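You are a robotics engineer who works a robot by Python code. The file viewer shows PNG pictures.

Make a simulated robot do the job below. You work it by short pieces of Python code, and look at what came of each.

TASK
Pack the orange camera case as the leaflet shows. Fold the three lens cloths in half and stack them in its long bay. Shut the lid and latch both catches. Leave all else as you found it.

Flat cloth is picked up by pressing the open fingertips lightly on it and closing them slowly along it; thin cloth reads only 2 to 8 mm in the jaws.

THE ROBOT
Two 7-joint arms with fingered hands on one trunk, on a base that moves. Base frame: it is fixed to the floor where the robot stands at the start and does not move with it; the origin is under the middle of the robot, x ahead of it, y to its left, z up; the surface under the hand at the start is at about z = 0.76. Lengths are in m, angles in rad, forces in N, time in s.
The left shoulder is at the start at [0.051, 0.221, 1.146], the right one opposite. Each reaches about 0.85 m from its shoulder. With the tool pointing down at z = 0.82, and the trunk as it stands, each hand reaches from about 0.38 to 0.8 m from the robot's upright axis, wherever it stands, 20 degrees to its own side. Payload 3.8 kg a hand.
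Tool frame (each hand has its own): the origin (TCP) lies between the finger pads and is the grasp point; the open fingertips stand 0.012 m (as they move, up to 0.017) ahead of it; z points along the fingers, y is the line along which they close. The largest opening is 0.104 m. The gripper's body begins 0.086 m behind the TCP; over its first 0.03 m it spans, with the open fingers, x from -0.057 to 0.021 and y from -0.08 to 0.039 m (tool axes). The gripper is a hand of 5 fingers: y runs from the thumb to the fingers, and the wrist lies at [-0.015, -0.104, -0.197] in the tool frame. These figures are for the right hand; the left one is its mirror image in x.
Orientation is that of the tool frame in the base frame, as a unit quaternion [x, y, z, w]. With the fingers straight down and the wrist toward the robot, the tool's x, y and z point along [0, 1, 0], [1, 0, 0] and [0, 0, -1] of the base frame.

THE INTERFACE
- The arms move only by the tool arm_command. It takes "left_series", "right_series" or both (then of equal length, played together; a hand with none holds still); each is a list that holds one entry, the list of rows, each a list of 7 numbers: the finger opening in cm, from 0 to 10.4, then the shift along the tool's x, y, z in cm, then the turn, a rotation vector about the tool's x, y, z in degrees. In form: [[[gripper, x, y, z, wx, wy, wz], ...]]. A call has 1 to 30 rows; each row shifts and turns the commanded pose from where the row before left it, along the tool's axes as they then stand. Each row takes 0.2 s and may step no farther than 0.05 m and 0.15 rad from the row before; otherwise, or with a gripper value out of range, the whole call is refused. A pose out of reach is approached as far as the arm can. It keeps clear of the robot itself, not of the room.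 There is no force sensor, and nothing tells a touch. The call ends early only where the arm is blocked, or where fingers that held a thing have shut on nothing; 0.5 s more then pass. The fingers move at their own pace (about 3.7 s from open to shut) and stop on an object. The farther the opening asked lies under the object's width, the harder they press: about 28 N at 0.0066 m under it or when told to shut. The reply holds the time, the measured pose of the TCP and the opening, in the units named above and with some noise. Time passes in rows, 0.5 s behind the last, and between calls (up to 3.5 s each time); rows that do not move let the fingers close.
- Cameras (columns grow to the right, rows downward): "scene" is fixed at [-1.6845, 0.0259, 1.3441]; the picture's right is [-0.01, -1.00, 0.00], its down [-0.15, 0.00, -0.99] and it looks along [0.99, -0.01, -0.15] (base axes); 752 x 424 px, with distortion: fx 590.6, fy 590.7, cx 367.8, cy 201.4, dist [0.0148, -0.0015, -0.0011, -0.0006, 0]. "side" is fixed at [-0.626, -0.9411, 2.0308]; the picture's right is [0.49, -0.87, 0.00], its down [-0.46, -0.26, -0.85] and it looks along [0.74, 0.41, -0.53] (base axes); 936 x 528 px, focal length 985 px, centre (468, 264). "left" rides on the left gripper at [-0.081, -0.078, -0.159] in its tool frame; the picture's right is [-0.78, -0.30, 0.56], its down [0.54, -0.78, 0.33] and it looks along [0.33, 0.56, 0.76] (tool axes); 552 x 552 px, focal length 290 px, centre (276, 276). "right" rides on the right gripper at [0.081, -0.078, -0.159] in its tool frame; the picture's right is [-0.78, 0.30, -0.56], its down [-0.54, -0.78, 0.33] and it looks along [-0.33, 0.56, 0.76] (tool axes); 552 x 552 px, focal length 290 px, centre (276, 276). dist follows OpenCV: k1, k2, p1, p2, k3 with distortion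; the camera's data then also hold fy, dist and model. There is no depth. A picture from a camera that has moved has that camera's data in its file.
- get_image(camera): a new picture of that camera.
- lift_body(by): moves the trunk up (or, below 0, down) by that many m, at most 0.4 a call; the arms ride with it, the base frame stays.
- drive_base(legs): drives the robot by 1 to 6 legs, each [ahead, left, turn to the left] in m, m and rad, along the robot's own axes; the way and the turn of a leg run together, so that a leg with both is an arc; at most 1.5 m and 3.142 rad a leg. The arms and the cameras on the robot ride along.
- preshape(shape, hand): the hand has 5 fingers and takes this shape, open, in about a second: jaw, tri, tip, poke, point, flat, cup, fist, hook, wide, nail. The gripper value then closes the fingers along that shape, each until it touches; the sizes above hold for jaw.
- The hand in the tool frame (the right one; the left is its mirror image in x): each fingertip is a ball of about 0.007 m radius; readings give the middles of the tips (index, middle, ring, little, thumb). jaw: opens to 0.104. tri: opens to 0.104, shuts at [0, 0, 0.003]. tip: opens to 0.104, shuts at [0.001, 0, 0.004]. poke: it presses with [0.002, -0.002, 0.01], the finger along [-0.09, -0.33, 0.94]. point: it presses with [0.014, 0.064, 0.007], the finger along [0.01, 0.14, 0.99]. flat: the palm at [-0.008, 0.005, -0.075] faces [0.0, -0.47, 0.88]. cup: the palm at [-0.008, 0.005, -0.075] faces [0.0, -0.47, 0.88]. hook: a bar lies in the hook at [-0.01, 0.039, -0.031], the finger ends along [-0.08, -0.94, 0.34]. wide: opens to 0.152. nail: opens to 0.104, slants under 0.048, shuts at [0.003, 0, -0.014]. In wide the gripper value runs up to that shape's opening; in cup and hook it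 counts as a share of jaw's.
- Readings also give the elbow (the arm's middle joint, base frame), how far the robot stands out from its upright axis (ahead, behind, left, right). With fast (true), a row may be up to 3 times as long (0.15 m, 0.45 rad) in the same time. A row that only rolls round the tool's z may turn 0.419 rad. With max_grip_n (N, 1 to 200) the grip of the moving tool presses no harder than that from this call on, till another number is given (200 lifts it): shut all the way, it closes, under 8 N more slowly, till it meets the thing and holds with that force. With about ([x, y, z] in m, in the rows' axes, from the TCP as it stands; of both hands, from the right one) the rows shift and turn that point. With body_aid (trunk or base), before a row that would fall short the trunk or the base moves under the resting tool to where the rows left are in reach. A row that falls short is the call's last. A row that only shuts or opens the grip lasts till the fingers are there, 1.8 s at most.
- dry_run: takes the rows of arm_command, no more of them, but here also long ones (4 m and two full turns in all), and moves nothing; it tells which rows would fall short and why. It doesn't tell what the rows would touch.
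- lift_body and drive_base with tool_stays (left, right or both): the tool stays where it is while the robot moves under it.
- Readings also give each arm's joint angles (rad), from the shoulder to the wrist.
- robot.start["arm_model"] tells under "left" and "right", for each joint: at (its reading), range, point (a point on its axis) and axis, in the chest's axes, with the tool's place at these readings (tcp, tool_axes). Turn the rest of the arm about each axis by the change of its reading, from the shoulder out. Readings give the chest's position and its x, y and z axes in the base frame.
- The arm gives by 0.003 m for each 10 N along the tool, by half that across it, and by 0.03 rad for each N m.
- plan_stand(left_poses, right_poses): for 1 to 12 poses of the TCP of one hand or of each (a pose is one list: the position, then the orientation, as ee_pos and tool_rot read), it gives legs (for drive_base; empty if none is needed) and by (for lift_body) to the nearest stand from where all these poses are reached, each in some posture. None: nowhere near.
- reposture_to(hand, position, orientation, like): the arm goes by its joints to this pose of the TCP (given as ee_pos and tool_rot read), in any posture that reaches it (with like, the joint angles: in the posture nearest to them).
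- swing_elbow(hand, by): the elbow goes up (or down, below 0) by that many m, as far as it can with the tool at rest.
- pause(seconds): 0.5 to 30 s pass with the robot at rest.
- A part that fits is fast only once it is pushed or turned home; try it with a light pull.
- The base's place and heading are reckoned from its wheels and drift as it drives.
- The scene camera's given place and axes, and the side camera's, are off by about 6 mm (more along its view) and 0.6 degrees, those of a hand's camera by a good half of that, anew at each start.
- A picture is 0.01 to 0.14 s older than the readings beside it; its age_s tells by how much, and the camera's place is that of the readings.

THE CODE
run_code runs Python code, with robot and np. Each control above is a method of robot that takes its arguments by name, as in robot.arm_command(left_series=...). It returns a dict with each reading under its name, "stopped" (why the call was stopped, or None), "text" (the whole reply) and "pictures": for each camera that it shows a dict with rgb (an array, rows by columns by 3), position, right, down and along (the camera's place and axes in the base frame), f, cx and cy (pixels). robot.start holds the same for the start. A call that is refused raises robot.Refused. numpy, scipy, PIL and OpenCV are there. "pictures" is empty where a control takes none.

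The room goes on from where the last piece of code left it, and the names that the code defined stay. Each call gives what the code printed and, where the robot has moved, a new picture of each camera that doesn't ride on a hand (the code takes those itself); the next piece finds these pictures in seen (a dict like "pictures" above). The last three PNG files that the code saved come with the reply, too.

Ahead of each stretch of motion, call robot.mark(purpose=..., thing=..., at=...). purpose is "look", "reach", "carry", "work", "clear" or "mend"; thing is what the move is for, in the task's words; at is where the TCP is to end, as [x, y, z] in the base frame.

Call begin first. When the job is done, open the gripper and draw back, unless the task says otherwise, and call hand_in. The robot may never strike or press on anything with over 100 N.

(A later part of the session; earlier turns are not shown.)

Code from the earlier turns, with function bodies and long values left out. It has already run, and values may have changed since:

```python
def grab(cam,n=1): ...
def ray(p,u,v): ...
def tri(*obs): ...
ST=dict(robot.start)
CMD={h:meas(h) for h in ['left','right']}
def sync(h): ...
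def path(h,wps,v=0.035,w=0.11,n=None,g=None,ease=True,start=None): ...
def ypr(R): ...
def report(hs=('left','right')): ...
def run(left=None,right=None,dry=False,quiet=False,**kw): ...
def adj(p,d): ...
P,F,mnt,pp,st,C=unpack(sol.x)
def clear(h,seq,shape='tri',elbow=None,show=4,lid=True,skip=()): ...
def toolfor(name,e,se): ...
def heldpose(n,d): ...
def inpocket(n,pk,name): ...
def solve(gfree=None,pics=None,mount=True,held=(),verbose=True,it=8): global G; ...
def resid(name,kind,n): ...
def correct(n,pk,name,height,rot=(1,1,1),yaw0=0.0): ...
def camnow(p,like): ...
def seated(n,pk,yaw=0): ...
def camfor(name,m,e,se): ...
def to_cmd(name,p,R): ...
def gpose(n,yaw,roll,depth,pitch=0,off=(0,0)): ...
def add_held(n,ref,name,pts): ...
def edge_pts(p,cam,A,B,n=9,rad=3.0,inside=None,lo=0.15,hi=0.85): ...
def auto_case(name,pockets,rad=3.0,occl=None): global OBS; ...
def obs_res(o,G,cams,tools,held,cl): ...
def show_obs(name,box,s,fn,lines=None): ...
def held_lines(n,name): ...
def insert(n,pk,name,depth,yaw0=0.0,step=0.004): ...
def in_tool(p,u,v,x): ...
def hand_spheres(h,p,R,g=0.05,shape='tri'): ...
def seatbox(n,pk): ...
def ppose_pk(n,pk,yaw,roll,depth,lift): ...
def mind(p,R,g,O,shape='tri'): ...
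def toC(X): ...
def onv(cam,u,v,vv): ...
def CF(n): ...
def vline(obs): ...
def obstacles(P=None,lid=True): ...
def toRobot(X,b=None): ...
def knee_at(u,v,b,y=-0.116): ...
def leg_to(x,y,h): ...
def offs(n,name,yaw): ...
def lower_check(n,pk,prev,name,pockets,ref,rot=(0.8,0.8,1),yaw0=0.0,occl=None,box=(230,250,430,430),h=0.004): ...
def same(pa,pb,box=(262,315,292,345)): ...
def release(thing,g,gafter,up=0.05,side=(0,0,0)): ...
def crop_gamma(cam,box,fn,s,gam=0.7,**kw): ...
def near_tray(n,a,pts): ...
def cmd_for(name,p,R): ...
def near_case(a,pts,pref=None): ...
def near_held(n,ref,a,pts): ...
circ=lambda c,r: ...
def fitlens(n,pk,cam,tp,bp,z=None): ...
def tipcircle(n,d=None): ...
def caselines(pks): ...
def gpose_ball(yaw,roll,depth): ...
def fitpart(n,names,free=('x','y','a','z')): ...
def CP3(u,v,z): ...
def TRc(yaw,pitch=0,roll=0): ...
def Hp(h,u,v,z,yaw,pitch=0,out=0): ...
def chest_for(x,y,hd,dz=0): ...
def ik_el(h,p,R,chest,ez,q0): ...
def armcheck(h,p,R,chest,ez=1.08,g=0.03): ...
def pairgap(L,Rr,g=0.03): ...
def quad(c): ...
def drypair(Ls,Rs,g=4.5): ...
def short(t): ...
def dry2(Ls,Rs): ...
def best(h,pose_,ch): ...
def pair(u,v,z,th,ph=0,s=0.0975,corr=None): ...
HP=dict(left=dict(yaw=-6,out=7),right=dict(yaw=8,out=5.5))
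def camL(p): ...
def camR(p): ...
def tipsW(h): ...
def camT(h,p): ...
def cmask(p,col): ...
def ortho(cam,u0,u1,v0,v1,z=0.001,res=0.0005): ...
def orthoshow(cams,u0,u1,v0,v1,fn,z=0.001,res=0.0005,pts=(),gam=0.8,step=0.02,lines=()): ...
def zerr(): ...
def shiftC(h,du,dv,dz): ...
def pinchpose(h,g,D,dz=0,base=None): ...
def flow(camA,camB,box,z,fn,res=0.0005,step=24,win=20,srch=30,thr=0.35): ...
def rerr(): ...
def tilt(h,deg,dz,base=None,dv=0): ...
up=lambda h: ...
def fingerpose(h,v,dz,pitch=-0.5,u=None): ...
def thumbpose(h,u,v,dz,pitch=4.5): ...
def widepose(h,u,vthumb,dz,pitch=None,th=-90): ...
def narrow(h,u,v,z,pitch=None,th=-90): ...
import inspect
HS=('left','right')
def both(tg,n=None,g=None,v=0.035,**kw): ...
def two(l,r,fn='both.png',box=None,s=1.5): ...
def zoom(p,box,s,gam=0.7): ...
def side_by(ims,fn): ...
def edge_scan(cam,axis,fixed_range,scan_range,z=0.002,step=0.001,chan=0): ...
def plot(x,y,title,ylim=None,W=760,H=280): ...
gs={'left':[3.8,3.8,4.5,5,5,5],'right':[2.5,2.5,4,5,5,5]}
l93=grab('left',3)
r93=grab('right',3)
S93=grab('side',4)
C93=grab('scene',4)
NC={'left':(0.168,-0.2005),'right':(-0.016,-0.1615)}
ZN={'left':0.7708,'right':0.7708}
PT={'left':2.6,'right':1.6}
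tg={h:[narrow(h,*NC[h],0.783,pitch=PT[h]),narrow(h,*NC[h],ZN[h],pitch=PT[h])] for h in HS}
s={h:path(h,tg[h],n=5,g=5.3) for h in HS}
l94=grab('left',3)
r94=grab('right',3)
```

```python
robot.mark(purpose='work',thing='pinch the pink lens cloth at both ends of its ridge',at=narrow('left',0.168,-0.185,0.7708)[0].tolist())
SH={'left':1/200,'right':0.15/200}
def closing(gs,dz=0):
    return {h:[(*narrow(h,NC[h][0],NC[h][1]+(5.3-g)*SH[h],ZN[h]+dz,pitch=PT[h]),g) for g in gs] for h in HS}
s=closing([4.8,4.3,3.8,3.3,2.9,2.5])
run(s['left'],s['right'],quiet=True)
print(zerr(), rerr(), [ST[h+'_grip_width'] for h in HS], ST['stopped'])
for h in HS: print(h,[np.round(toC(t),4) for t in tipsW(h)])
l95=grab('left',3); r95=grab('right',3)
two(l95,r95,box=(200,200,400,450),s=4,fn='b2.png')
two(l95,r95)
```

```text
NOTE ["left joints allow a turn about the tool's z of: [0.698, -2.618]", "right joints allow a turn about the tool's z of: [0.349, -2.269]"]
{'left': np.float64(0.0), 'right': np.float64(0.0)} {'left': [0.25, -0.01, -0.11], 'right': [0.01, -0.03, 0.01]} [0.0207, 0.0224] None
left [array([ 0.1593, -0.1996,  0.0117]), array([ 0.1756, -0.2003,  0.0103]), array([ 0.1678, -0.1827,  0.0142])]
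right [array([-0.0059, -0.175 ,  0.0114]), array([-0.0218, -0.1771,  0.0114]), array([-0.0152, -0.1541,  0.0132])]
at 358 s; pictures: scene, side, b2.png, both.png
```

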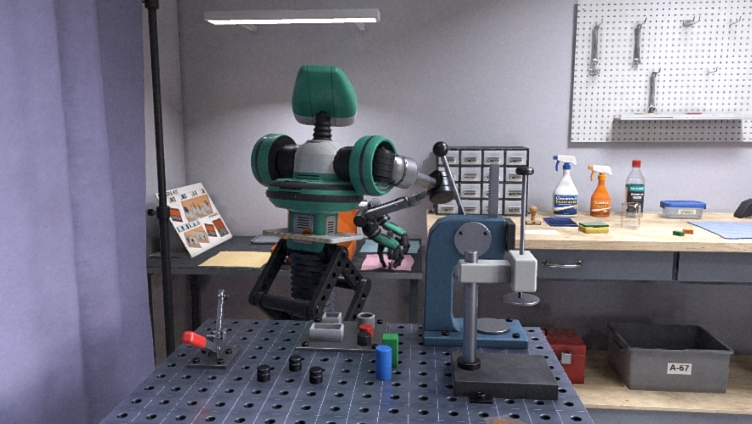

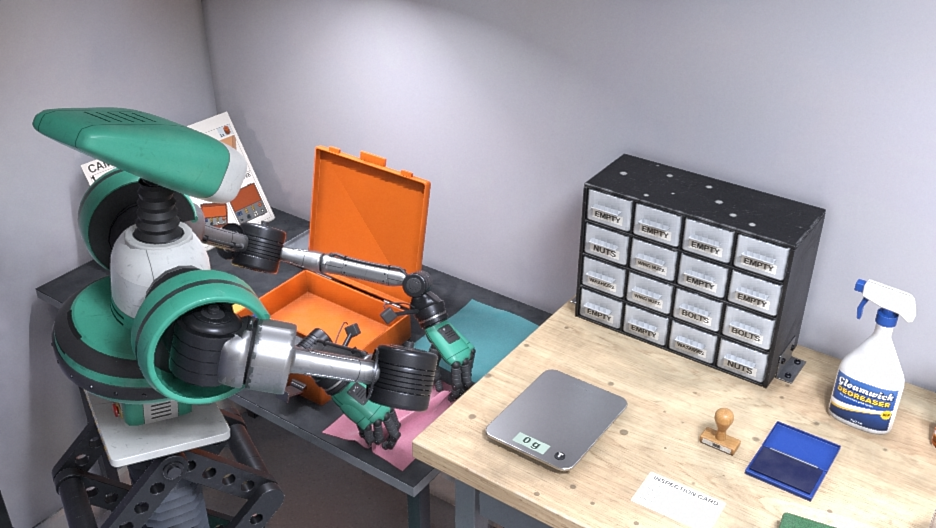

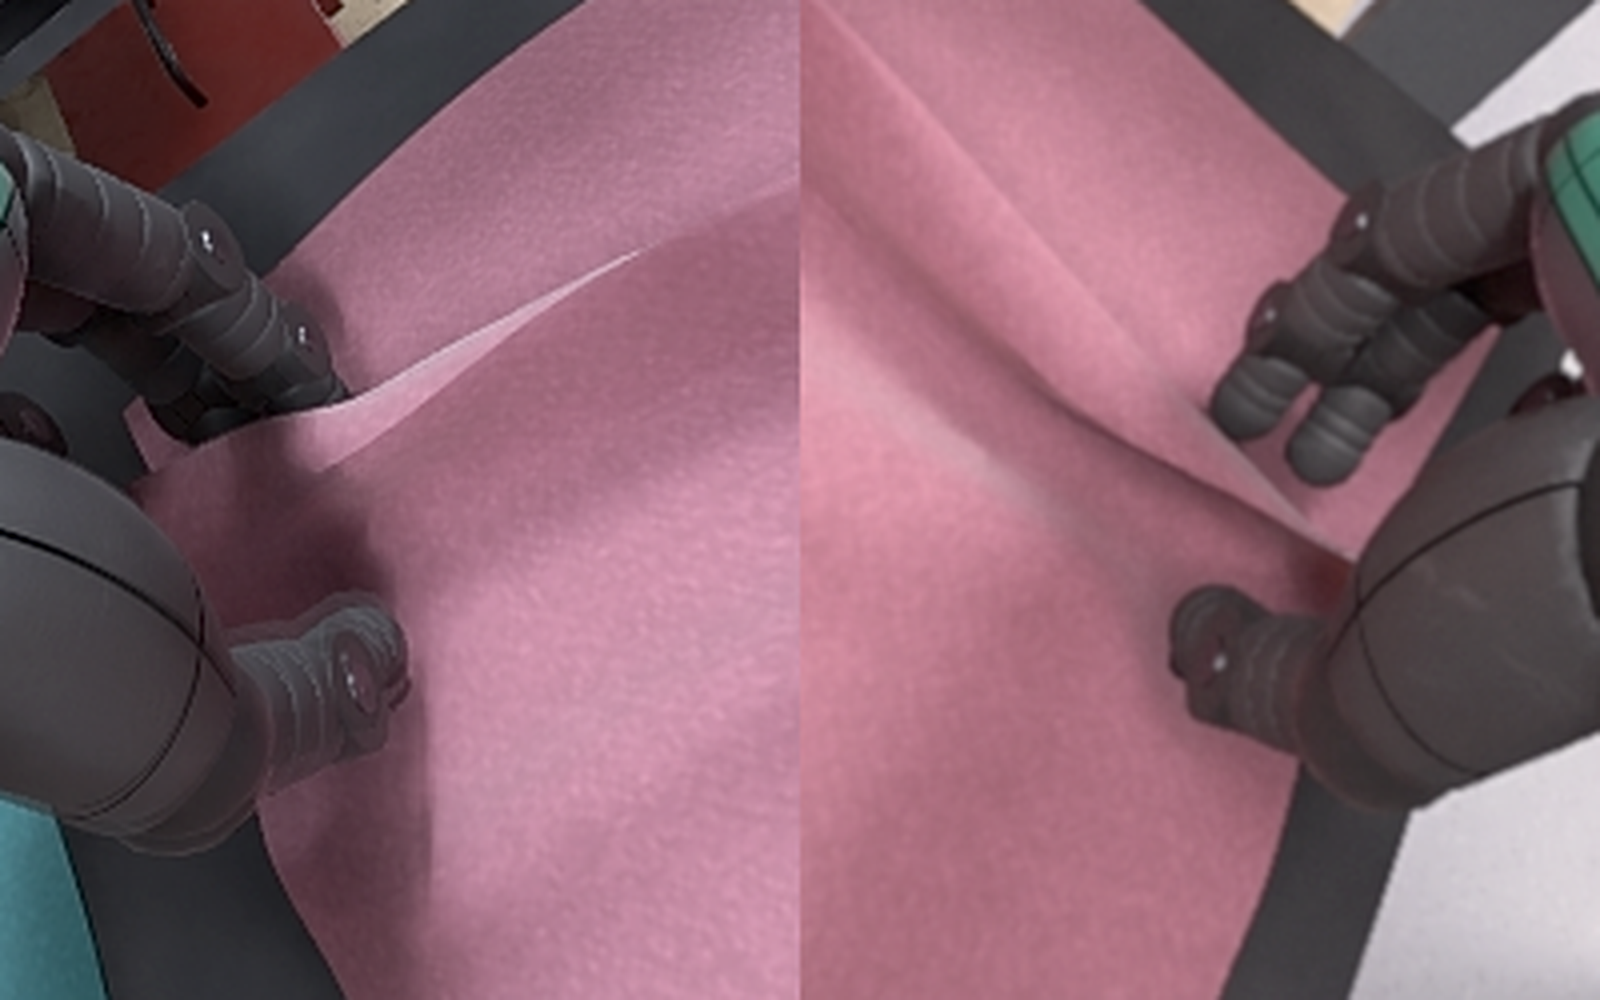

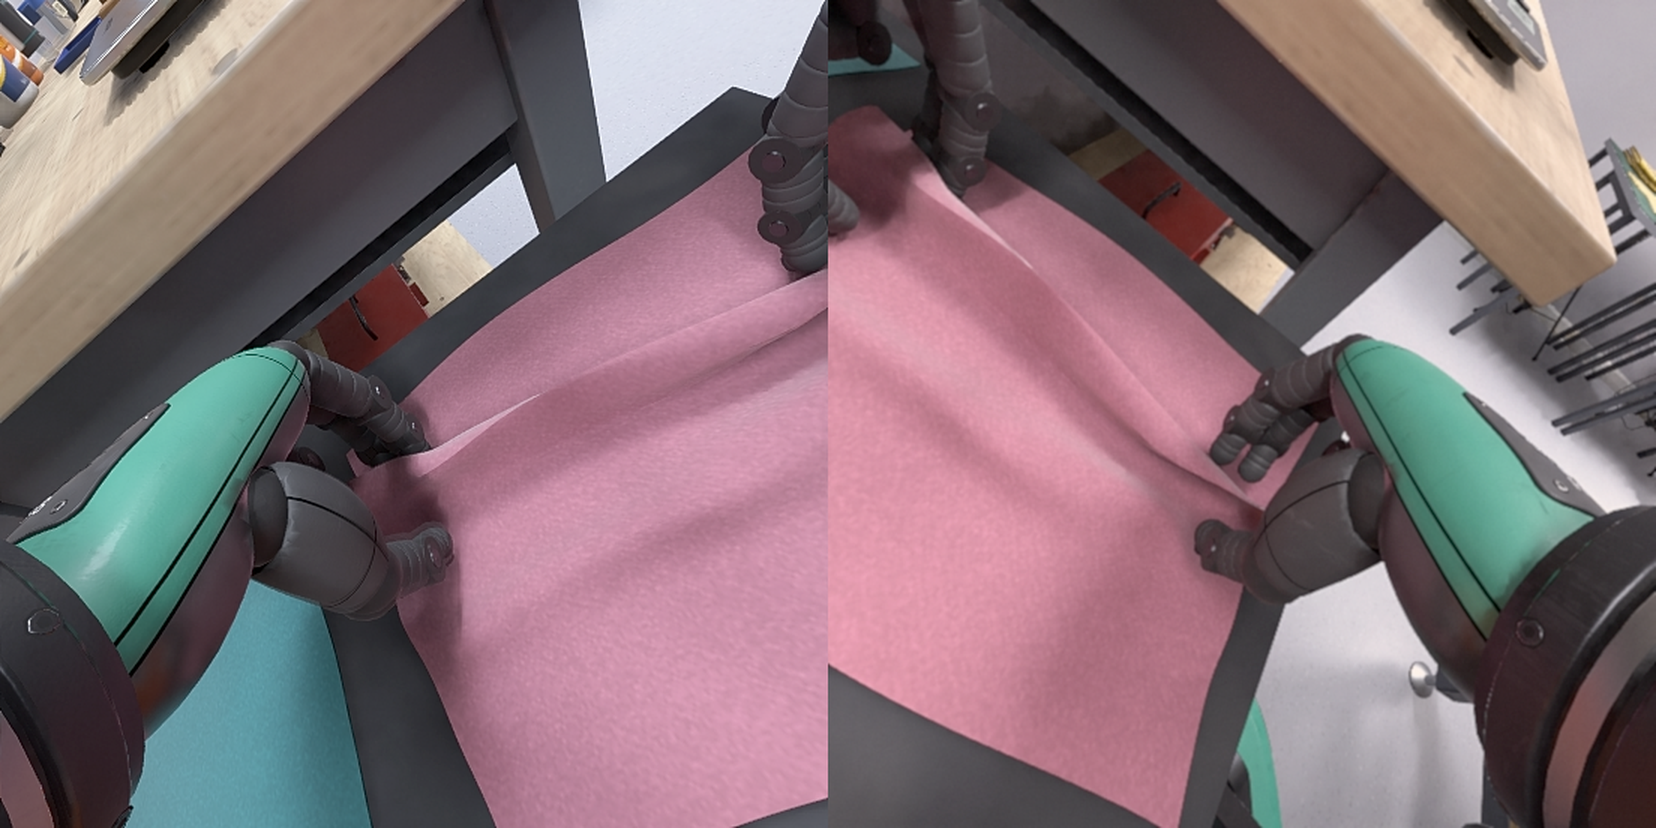

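```python
def closing2(gs):
    return {h:[(*narrow(h,NC[h][0],NC[h][1]+(5.3-2.5)*SH[h]+(2.5-g)*{'left':0.3/200,'right':0.5/200}[h],ZN[h],pitch=PT[h]),g) for g in gs] for h in HS}
s=closing2([2.0,1.5,1.0,0.5,0,0,0])
run(s['left'],s['right'],quiet=True)
print(zerr(), rerr(), [ST[h+'_grip_width'] for h in HS], ST['stopped'])
for h in HS: print(h,[np.round(toC(t),4) for t in tipsW(h)])
l96=grab('left',3); r96=grab('right',3)
two(l96,r96,box=(200,200,400,450),s=4,fn='b2.png')
```

```text
NOTE ["left joints allow a turn about the tool's z of: [0.698, -2.618]", "right joints allow a turn about the tool's z of: [0.349, -2.269]"]
{'left': np.float64(0.7), 'right': np.float64(0.3)} {'left': [0.25, -0.02, 0.02], 'right': [-0.11, 0.08, 0.0]} [0.0037, 0.0044] None
left [array([ 0.1579, -0.1895,  0.0106]), array([ 0.1765, -0.1884,  0.0104]), array([ 0.1649, -0.1793,  0.013 ])]
right [array([-0.0026, -0.1604,  0.0097]), array([-0.0256, -0.1602,  0.0109]), array([-0.0124, -0.152 ,  0.0142])]
at 362 s; pictures: scene, side, b2.png
```

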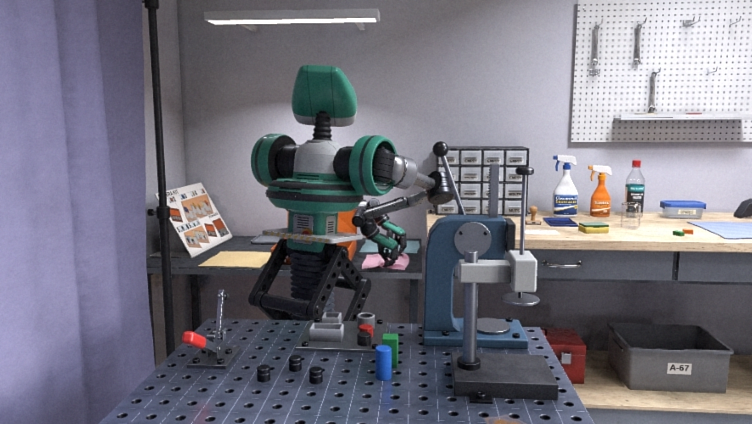

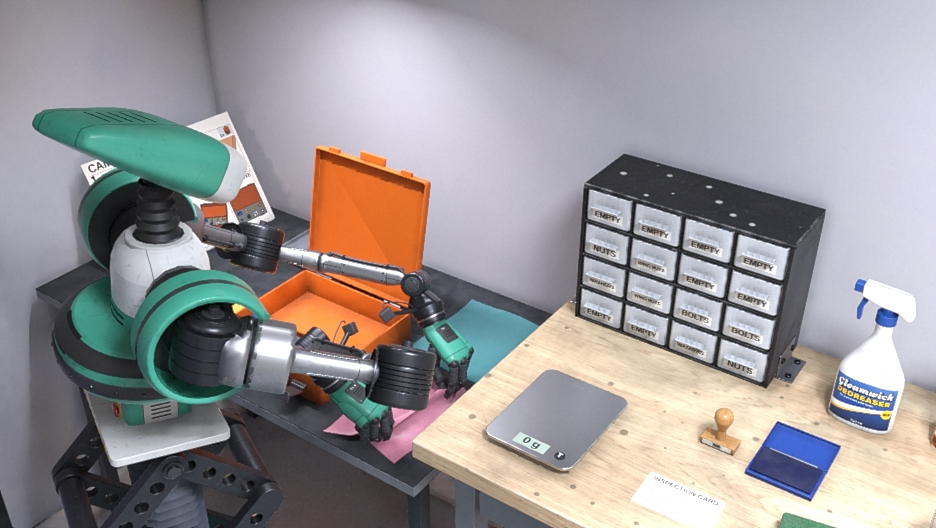

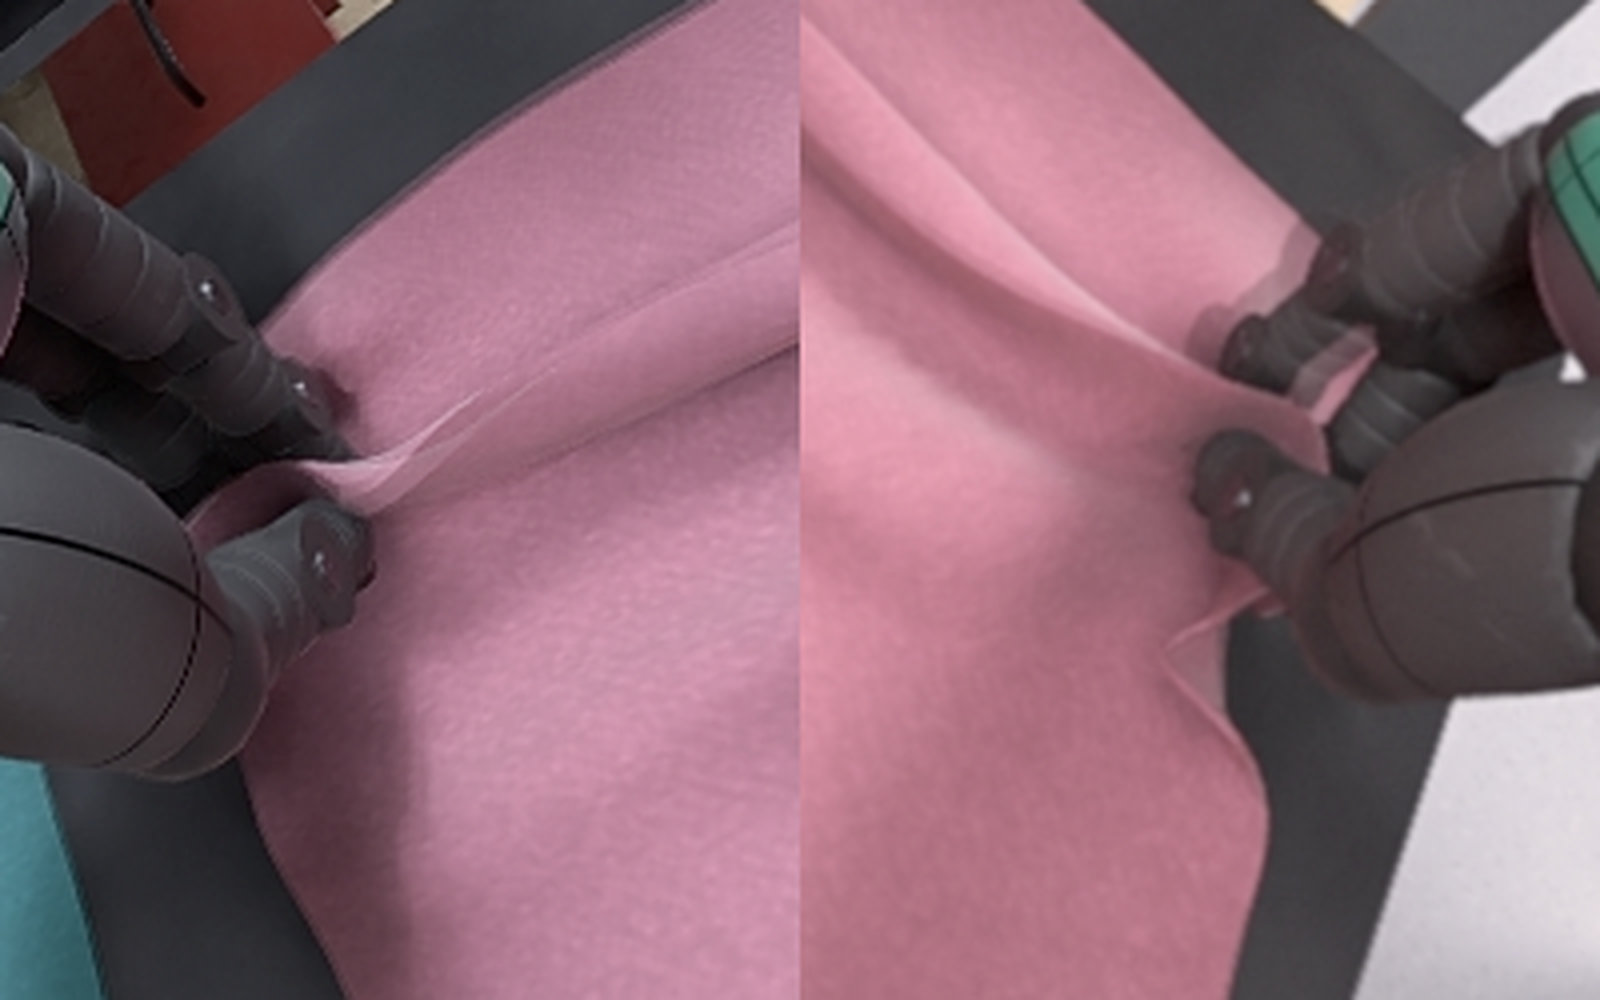

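```python
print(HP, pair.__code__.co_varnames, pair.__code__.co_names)
for h in HS: print(h,np.round(toC(CMD[h][0]),4))
P0=pair(0.076,-0.165,0.07,-86,0,s=0.091)
print([np.round(toC(p),4) for p,R in P0],[np.round(ypr(R),1) for p,R in P0],[np.round(ypr(CMD[h][1]),1) for h in HS])
robot.mark(purpose='work',thing='lift the pink lens cloth by its crease so that it folds',at=P0[0][0].tolist())
tg={'left':[(CMD['left'][0]+[0,0,0.02],CMD['left'][1]),(CMD['left'][0]+[0,0.004,0.055],CMD['left'][1])],
    'right':[(CMD['right'][0]+[0,0,0.02],CMD['right'][1]),(CMD['right'][0]+[0,-0.002,0.055],CMD['right'][1])]}
s={h:path(h,tg[h],n=6,g=0) for h in HS}
run(s['left'],s['right'],quiet=True)
print(zerr(), rerr(), [ST[h+'_grip_width'] for h in HS], ST['stopped'])
l97=grab('left',1); r97=grab('right',1)
two(l97,r97)
```

```text
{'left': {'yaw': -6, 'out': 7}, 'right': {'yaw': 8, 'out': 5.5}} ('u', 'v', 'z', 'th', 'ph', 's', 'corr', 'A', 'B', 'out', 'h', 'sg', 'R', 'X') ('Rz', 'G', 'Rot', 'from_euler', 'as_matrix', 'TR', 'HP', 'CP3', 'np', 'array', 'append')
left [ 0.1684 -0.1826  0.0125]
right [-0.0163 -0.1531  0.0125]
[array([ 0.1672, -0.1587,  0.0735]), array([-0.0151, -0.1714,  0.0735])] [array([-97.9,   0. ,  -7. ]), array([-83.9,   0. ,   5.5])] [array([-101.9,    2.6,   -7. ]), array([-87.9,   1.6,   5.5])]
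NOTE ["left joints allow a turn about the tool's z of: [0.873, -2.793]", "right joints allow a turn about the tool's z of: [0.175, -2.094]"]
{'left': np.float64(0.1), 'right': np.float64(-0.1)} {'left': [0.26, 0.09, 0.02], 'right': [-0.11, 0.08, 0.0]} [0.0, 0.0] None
at 364 s; pictures: scene, side, both.png
```

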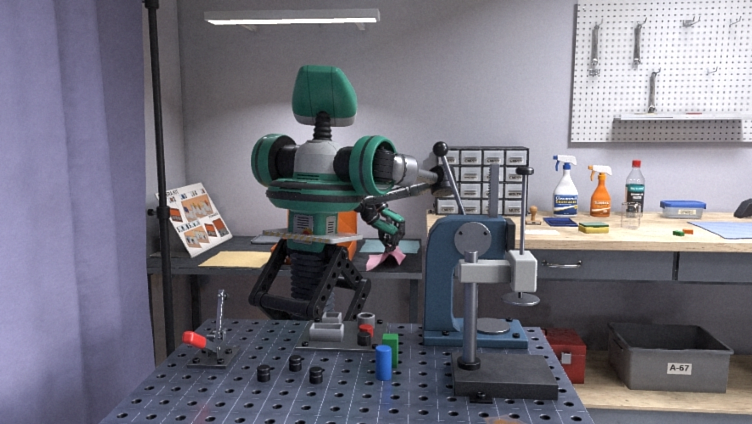

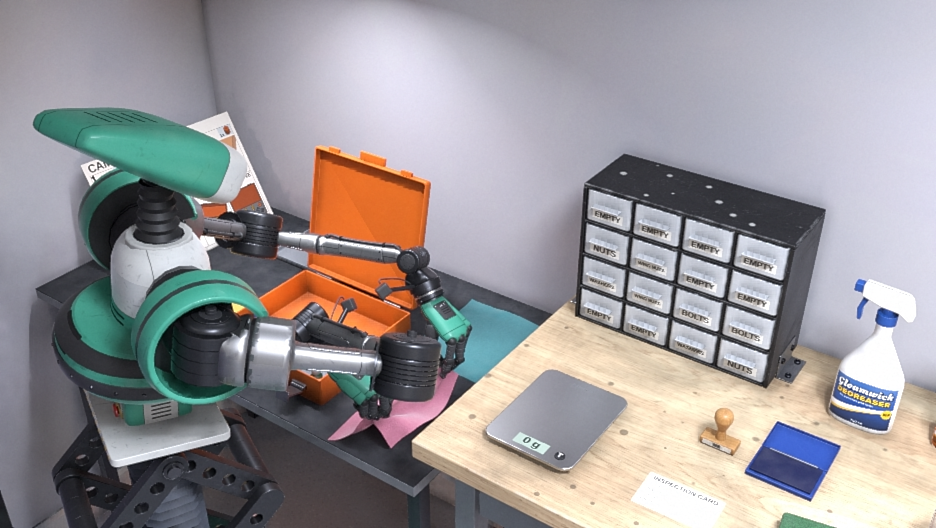

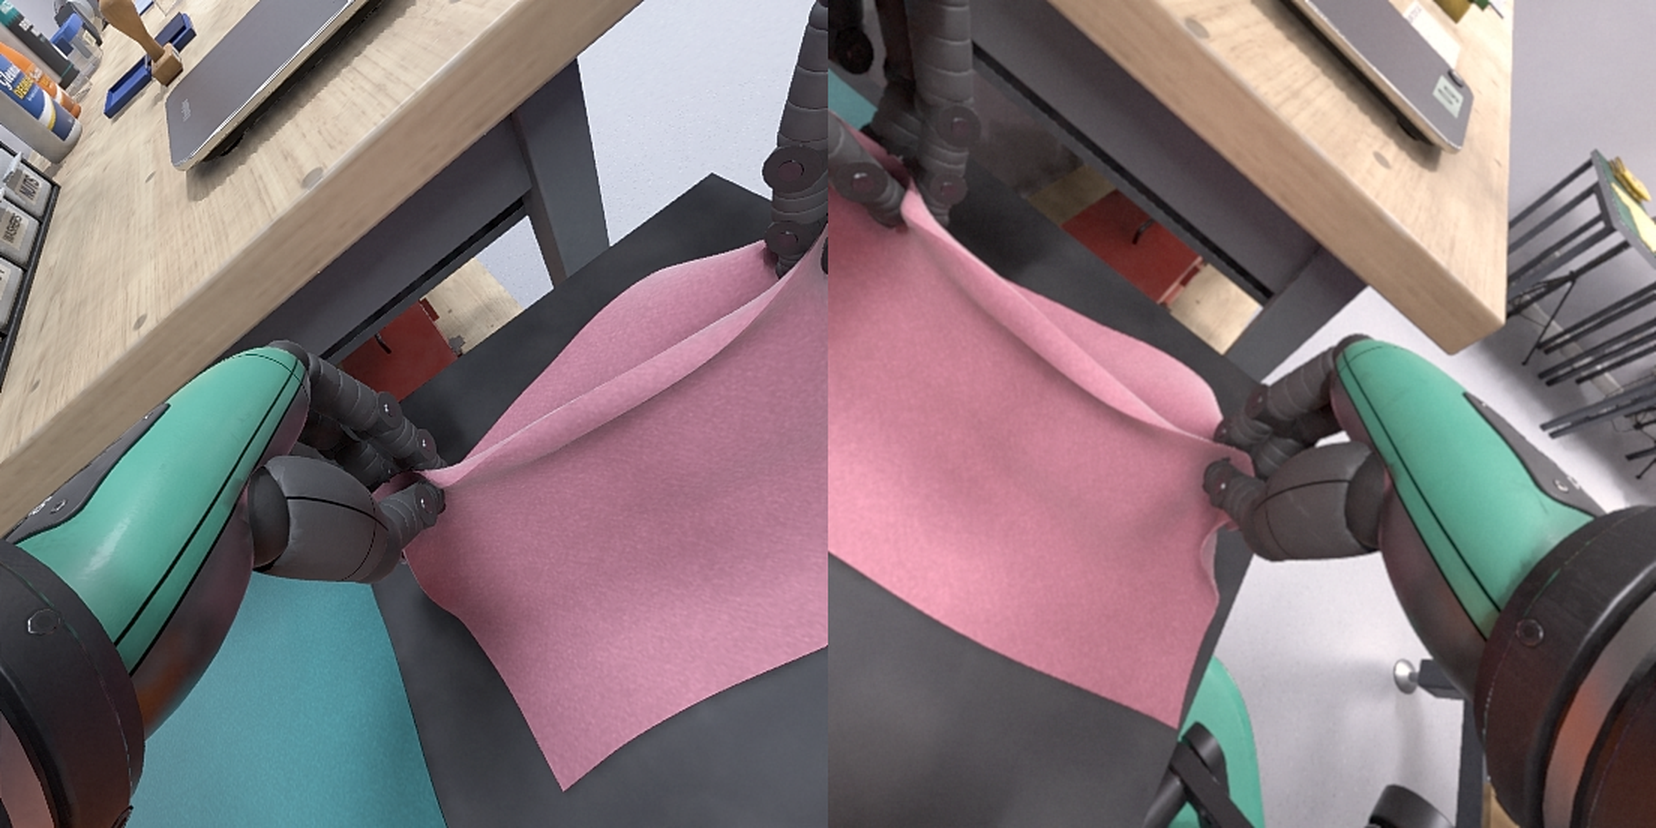

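```python
def pairpath(wps,s=0.092,g=0,v=0.03,w=0.11,n=None,corr=None):
    P=[pair(*w_,s=s,corr=corr) if corr is not None else pair(*w_,s=s) for w_ in wps]
    a=path('left',[p[0] for p in P],v=v,w=w,g=g,n=n); b=path('right',[p[1] for p in P],v=v,w=w,g=g,n=n)
    if len(a)!=len(b):
        n=max(len(a),len(b)); a=path('left',[p[0] for p in P],n=n,g=g); b=path('right',[p[1] for p in P],n=n,g=g)
    return a,b
W=[(0.08,-0.155,0.12,-90,0),(0.10,-0.125,0.19,-78,0)]
a,b=pairpath(W,v=0.022)
print(len(a),[round(np.linalg.norm(x[0]-y[0]),4) for x,y in zip(a,b)])
print(dry2(a,b))
clear('left',a); clear('right',b)
```

```text
9 [np.float64(0.1854), np.float64(0.1851), np.float64(0.185), np.float64(0.1852), np.float64(0.1853), np.float64(0.1851), np.float64(0.1849), np.float64(0.1847), np.float64(0.1848)]
every row is in reach
clear: [('lid', np.float64(0.072), 'wrist', 0), ('bench', np.float64(0.093), 'knuckle', 0), ('wR', np.float64(0.148), 'palm', 0), ('wB', np.float64(0.162), 'palm', 0)]
clear: [('bench', np.float64(0.113), 'knuckle', 0), ('wF', np.float64(0.134), 'thumb', 0), ('wR', np.float64(0.134), 'thumb', 0), ('grn', np.float64(0.167), 'thumb', 0)]
at 364 s; pictures: scene, side
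```

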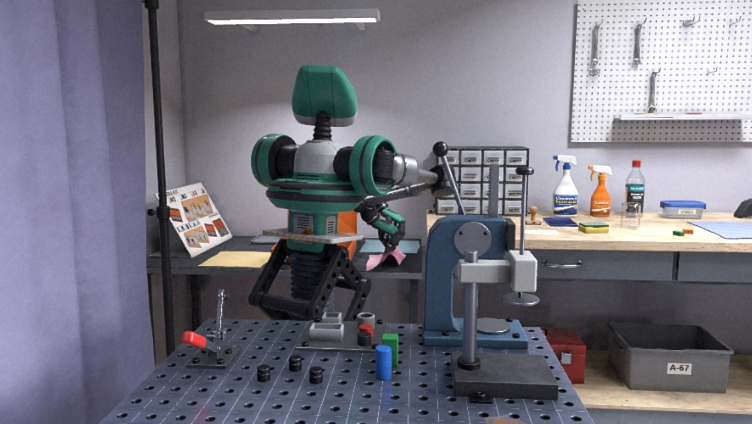

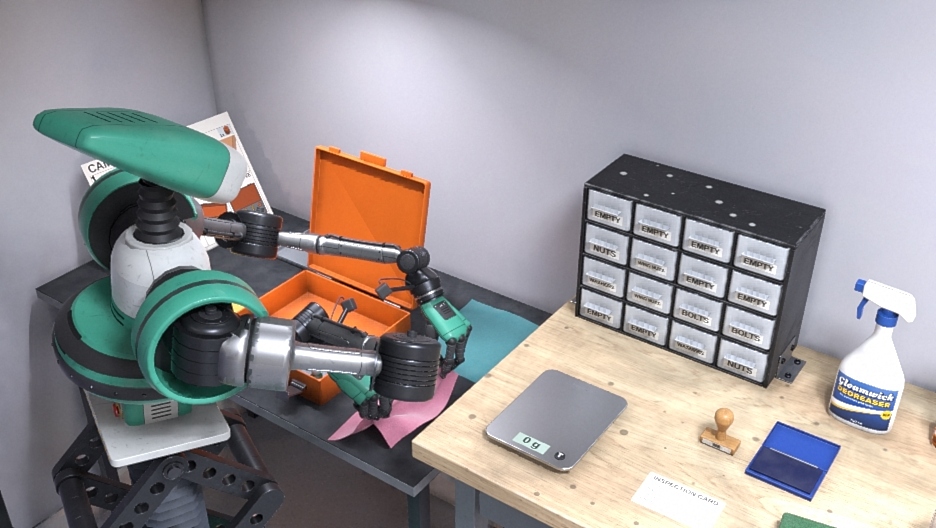

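```python
robot.mark(purpose='carry',thing='pink lens cloth, folded, to the long bay',at=a[-1][0].tolist())
run(a,b,quiet=True)
print(zerr(), rerr(), [ST[h+'_grip_width'] for h in HS], ST['stopped'])
l98=grab('left',1); r98=grab('right',1); S98=grab('side',3); C98=grab('scene',3)
two(l98,r98)
side_by([zoom(S98,(330,270,490,450),5),zoom(C98,(340,190,430,280),10)],'z2.png')
```

```text
NOTE ["left joints allow a turn about the tool's z of: [1.745, -3.491]", "right joints allow a turn about the tool's z of: [0.524, -0.524]"]
{'left': np.float64(-0.3), 'right': np.float64(0.1)} {'left': [-0.34, 0.12, -0.1], 'right': [-0.37, 0.23, 0.05]} [0.0, 0.0] None
at 367 s; pictures: scene, side, both.png, z2.png
```

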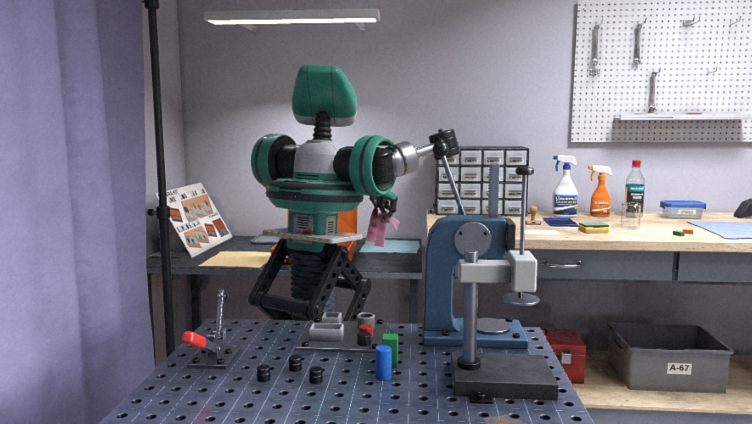

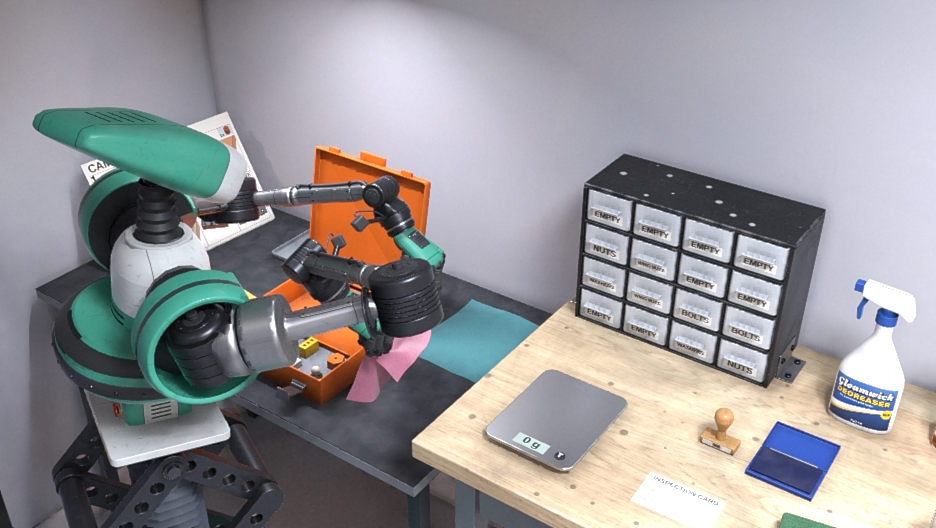

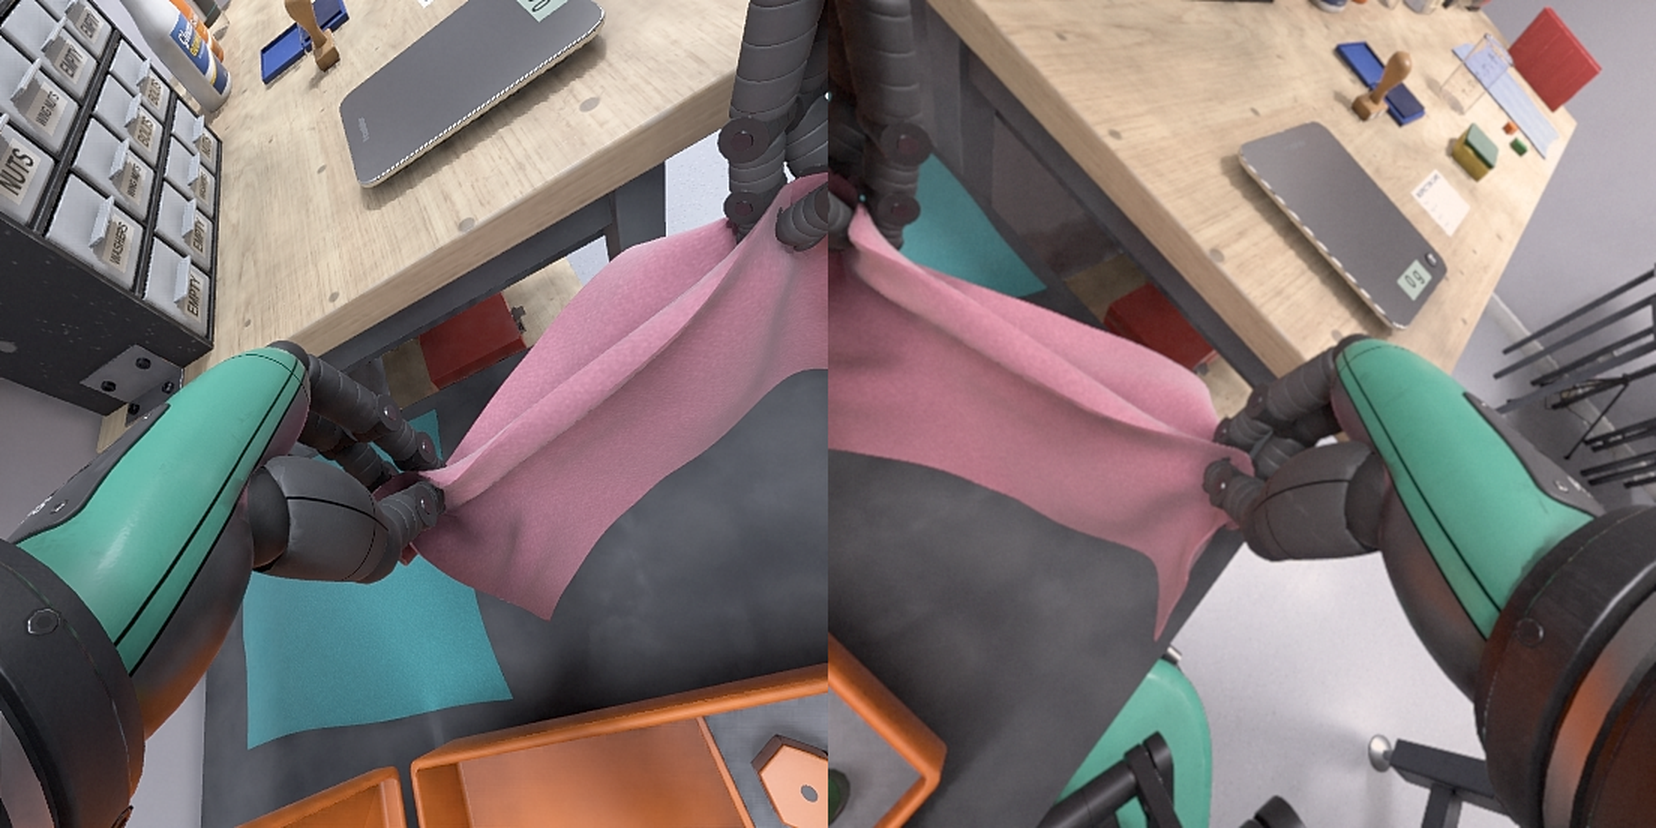

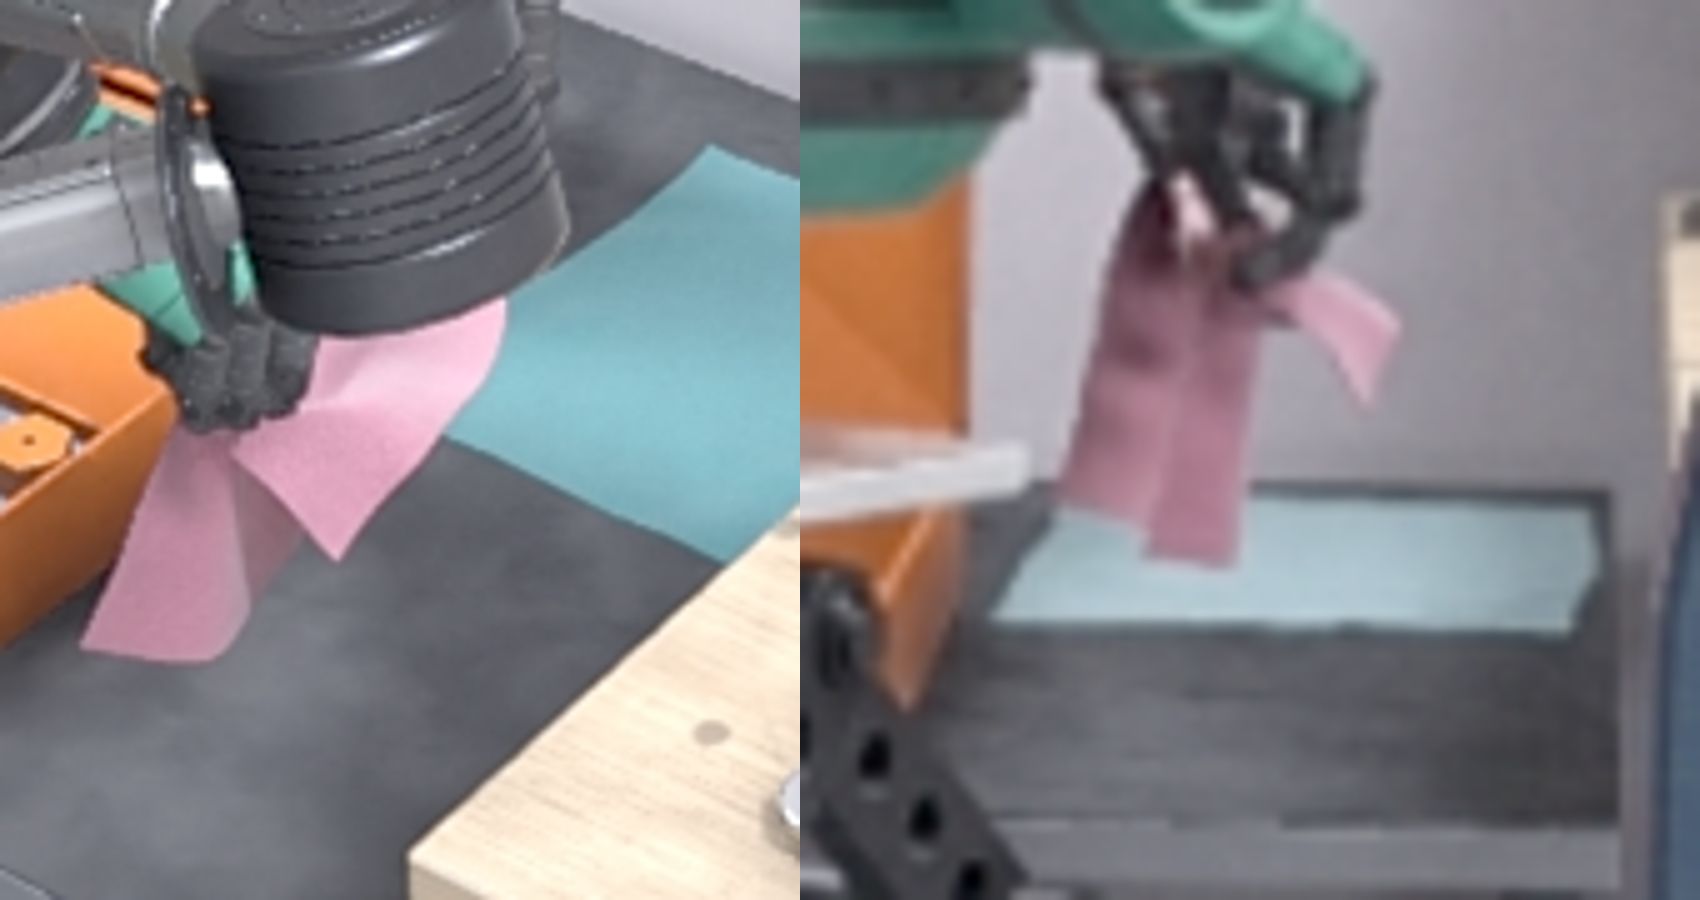

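```python
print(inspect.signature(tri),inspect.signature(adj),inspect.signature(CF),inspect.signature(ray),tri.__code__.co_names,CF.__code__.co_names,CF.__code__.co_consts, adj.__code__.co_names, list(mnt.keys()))
Sc=adj(S98,mnt['S']); Cc=adj(C98,mnt['C']); Lc=camT('left',l98); Rc=camT('right',r98)
def T(obs):
    A=np.zeros((3,3)); b=np.zeros(3); rs=[]
    for c,u,v in obs:
        r=ray(c,u,v); d=np.array(r[1] if isinstance(r,tuple) else r); d=d/np.linalg.norm(d); o=np.array(c['position']); M=np.eye(3)-np.outer(d,d); A+=M; b+=M@o; rs.append((o,M))
    X=np.linalg.solve(A,b); return X,[round(float(np.linalg.norm(M@(X-o)))*1000,1) for o,M in rs]
for nm,obs in [('long near',[(Sc,346.4,399.6),(Rc,220,426.7)]),('long near b',[(Sc,346.4,399.6),(Cc,366,239.8)]),('long near c',[(Sc,346.4,399.6),(Cc,374.5,245.5)]),('short near',[(Sc,397.6,382),(Cc,396.8,230.8)]),('long far',[(Lc,366.7,413.3),(Cc,374.5,245.5)]),('long far b',[(Lc,366.7,413.3),(Cc,366,239.8)])]:
    X,e=T(obs); print(nm,np.round(toC(X),4),e,[round(np.linalg.norm(X-np.mean(tipsW(h),0)),4) for h in HS])
print([np.round(toC(np.mean(tipsW(h),0)),4) for h in HS])
```

```text
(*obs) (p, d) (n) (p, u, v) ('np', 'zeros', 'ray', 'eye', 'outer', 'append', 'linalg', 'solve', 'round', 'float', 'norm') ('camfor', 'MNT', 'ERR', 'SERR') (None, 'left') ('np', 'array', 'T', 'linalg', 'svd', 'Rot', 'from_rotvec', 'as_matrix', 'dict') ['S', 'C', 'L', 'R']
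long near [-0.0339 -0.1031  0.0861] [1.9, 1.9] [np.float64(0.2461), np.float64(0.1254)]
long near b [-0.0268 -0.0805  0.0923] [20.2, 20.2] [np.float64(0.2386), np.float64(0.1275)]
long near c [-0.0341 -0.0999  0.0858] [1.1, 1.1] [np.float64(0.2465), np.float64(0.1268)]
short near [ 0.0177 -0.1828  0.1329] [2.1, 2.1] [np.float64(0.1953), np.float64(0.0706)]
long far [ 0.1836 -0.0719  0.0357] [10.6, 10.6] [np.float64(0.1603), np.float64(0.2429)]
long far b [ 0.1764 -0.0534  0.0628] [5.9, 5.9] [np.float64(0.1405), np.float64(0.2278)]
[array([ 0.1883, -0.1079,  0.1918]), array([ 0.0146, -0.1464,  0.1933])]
at 367 s; pictures: none, as the robot has not moved
```

```python
W=[(0.135,-0.05,0.215,-55,0),(0.17,0.02,0.218,-34,0),(0.205,0.08,0.216,-18,2),(0.24,0.135,0.208,-5,5),(0.266,0.1537,0.178,0,9)]
a,b=pairpath(W,v=0.028,w=0.10)
print(len(a),[round(float(np.linalg.norm(x[0]-y[0])),4) for x,y in zip(a,b)])
print(dry2(a,b))
clear('left',a); clear('right',b)
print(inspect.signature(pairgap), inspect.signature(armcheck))
W2=[(0.272,0.1537,0.15,0,12),(0.255,0.1537,0.125,0,12),(0.21,0.1537,0.08,0,14),(0.16,0.1537,0.036,0,14)]
P=[pair(*w_,s=0.092) for w_ in W2]
a2=path('left',[p[0] for p in P],n=9,g=0,start=a[-1][:2]); b2=path('right',[p[1] for p in P],n=9,g=0,start=b[-1][:2])
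clear('left',a2); clear('right',b2)
print(dry2(a+a2,b+b2))
```

```text
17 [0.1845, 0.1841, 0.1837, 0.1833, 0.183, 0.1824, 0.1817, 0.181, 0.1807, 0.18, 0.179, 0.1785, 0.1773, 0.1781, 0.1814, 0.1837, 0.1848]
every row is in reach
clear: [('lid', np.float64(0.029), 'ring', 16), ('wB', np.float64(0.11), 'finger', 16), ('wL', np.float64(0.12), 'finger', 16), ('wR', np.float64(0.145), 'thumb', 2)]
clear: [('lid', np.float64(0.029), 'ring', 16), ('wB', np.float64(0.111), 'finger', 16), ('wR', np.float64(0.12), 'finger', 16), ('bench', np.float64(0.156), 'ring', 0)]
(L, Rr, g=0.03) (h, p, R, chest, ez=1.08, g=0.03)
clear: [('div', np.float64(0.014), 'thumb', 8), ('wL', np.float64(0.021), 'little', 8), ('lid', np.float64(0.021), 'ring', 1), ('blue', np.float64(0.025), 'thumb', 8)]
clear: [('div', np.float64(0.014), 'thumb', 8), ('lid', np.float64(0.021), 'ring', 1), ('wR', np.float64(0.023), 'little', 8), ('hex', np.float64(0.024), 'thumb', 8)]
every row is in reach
at 367 s; pictures: scene, side
```

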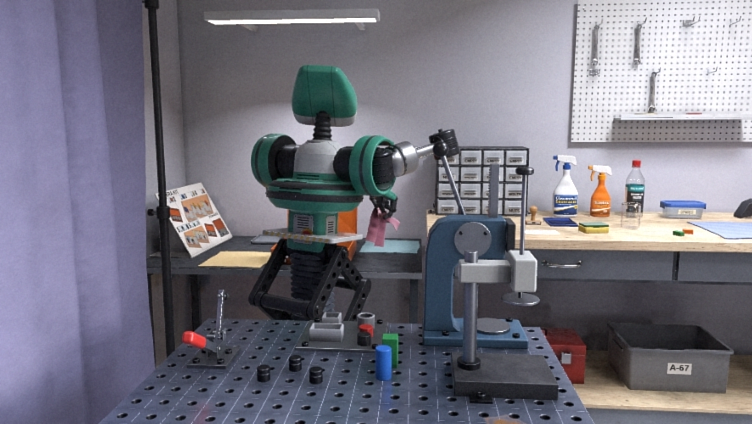

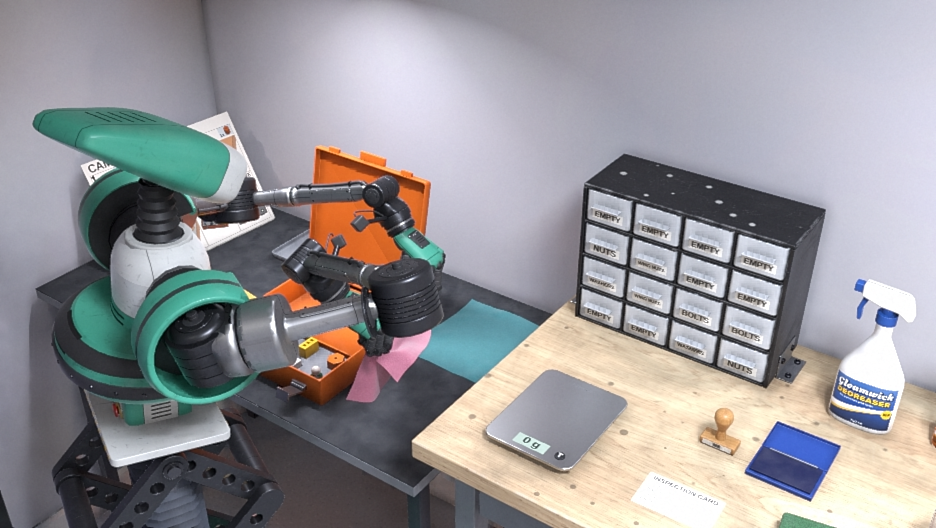

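```python
from scipy.interpolate import PchipInterpolator as PCH
def pp(W,n,s=0.092,g=0,ease=(True,True)):
    W=np.array(W,float); 
    d=np.r_[0,np.cumsum(np.maximum(np.linalg.norm(np.diff(W[:,:3],axis=0),axis=1)+0.5*s*np.abs(np.radians(np.diff(W[:,3]))),0.1*np.abs(np.radians(np.diff(W[:,4]))))+1e-6)]
    f=PCH(d,W); w=np.ones(n)
    if n>3:
        if ease[0]: w[0]=0.5
        if ease[1]: w[-1]=0.4; w[-2]=0.8
    t=np.cumsum(w)/w.sum()*d[-1]
    gs=g if hasattr(g,'__len__') else [g]*n
    P=[pair(*f(x),s=s) for x in t]
    return [(p[0][0],p[0][1],gg) for p,gg in zip(P,gs)],[(p[1][0],p[1][1],gg) for p,gg in zip(P,gs)]
a,b=pp([(0.10,-0.125,0.19,-78,0)]+W,17)
print(dry2(a,b)); clear('left',a); clear('right',b)
robot.mark(purpose='carry',thing='pink lens cloth, folded, to the long bay',at=a[-1][0].tolist())
run(a,b,quiet=True)
print(zerr(), rerr(), [ST[h+'_grip_width'] for h in HS], ST['stopped']); report()
l99=grab('left',1); r99=grab('right',1); S99=grab('side',3)
two(l99,r99)
side_by([zoom(S99,(270,190,450,400),5)],'z2.png')
```

```text
every row is in reach
clear: [('lid', np.float64(0.029), 'ring', 16), ('wB', np.float64(0.11), 'finger', 16), ('wL', np.float64(0.12), 'finger', 16), ('wR', np.float64(0.145), 'thumb', 2)]
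clear: [('lid', np.float64(0.029), 'ring', 16), ('wB', np.float64(0.111), 'finger', 16), ('wR', np.float64(0.12), 'finger', 16), ('bench', np.float64(0.156), 'ring', 0)]
NOTE ["left joints allow a turn about the tool's z of: [0.349, -2.094]", "right joints allow a turn about the tool's z of: [1.047, -0.524]"]
{'left': np.float64(-0.4), 'right': np.float64(0.7)} {'left': [-0.02, -0.23, 0.35], 'right': [0.06, 0.14, 0.03]} [0.0, 0.0] None
left pos [0.8413 0.2803 0.9393] ypr [-12.3   9.   -6.2] err [ 0.1 -0.5 -0.4] [-0.  -0.2  0.3] grip 0.0 q [ 0.92  1.87 -1.14  2.31  0.71 -0.72  1.35] elbow [0.5391, 0.595, 1.232]
right pos [0.8221 0.0983 0.9404] ypr [2.2 8.8 4.4] err [-0.1  1.3  0.7] [0.1 0.1 0. ] grip 0.0 q [ 1.71 -0.04 -1.8   1.38  0.94 -0.84  1.2 ] elbow [0.4589, -0.1621, 1.1869]
t 371.2 base [0.2695, 0.1623, -0.548] chest [0.2709, 0.1625, 1.1869] stopped None
at 372 s; pictures: scene, side, both.png, z2.png
```

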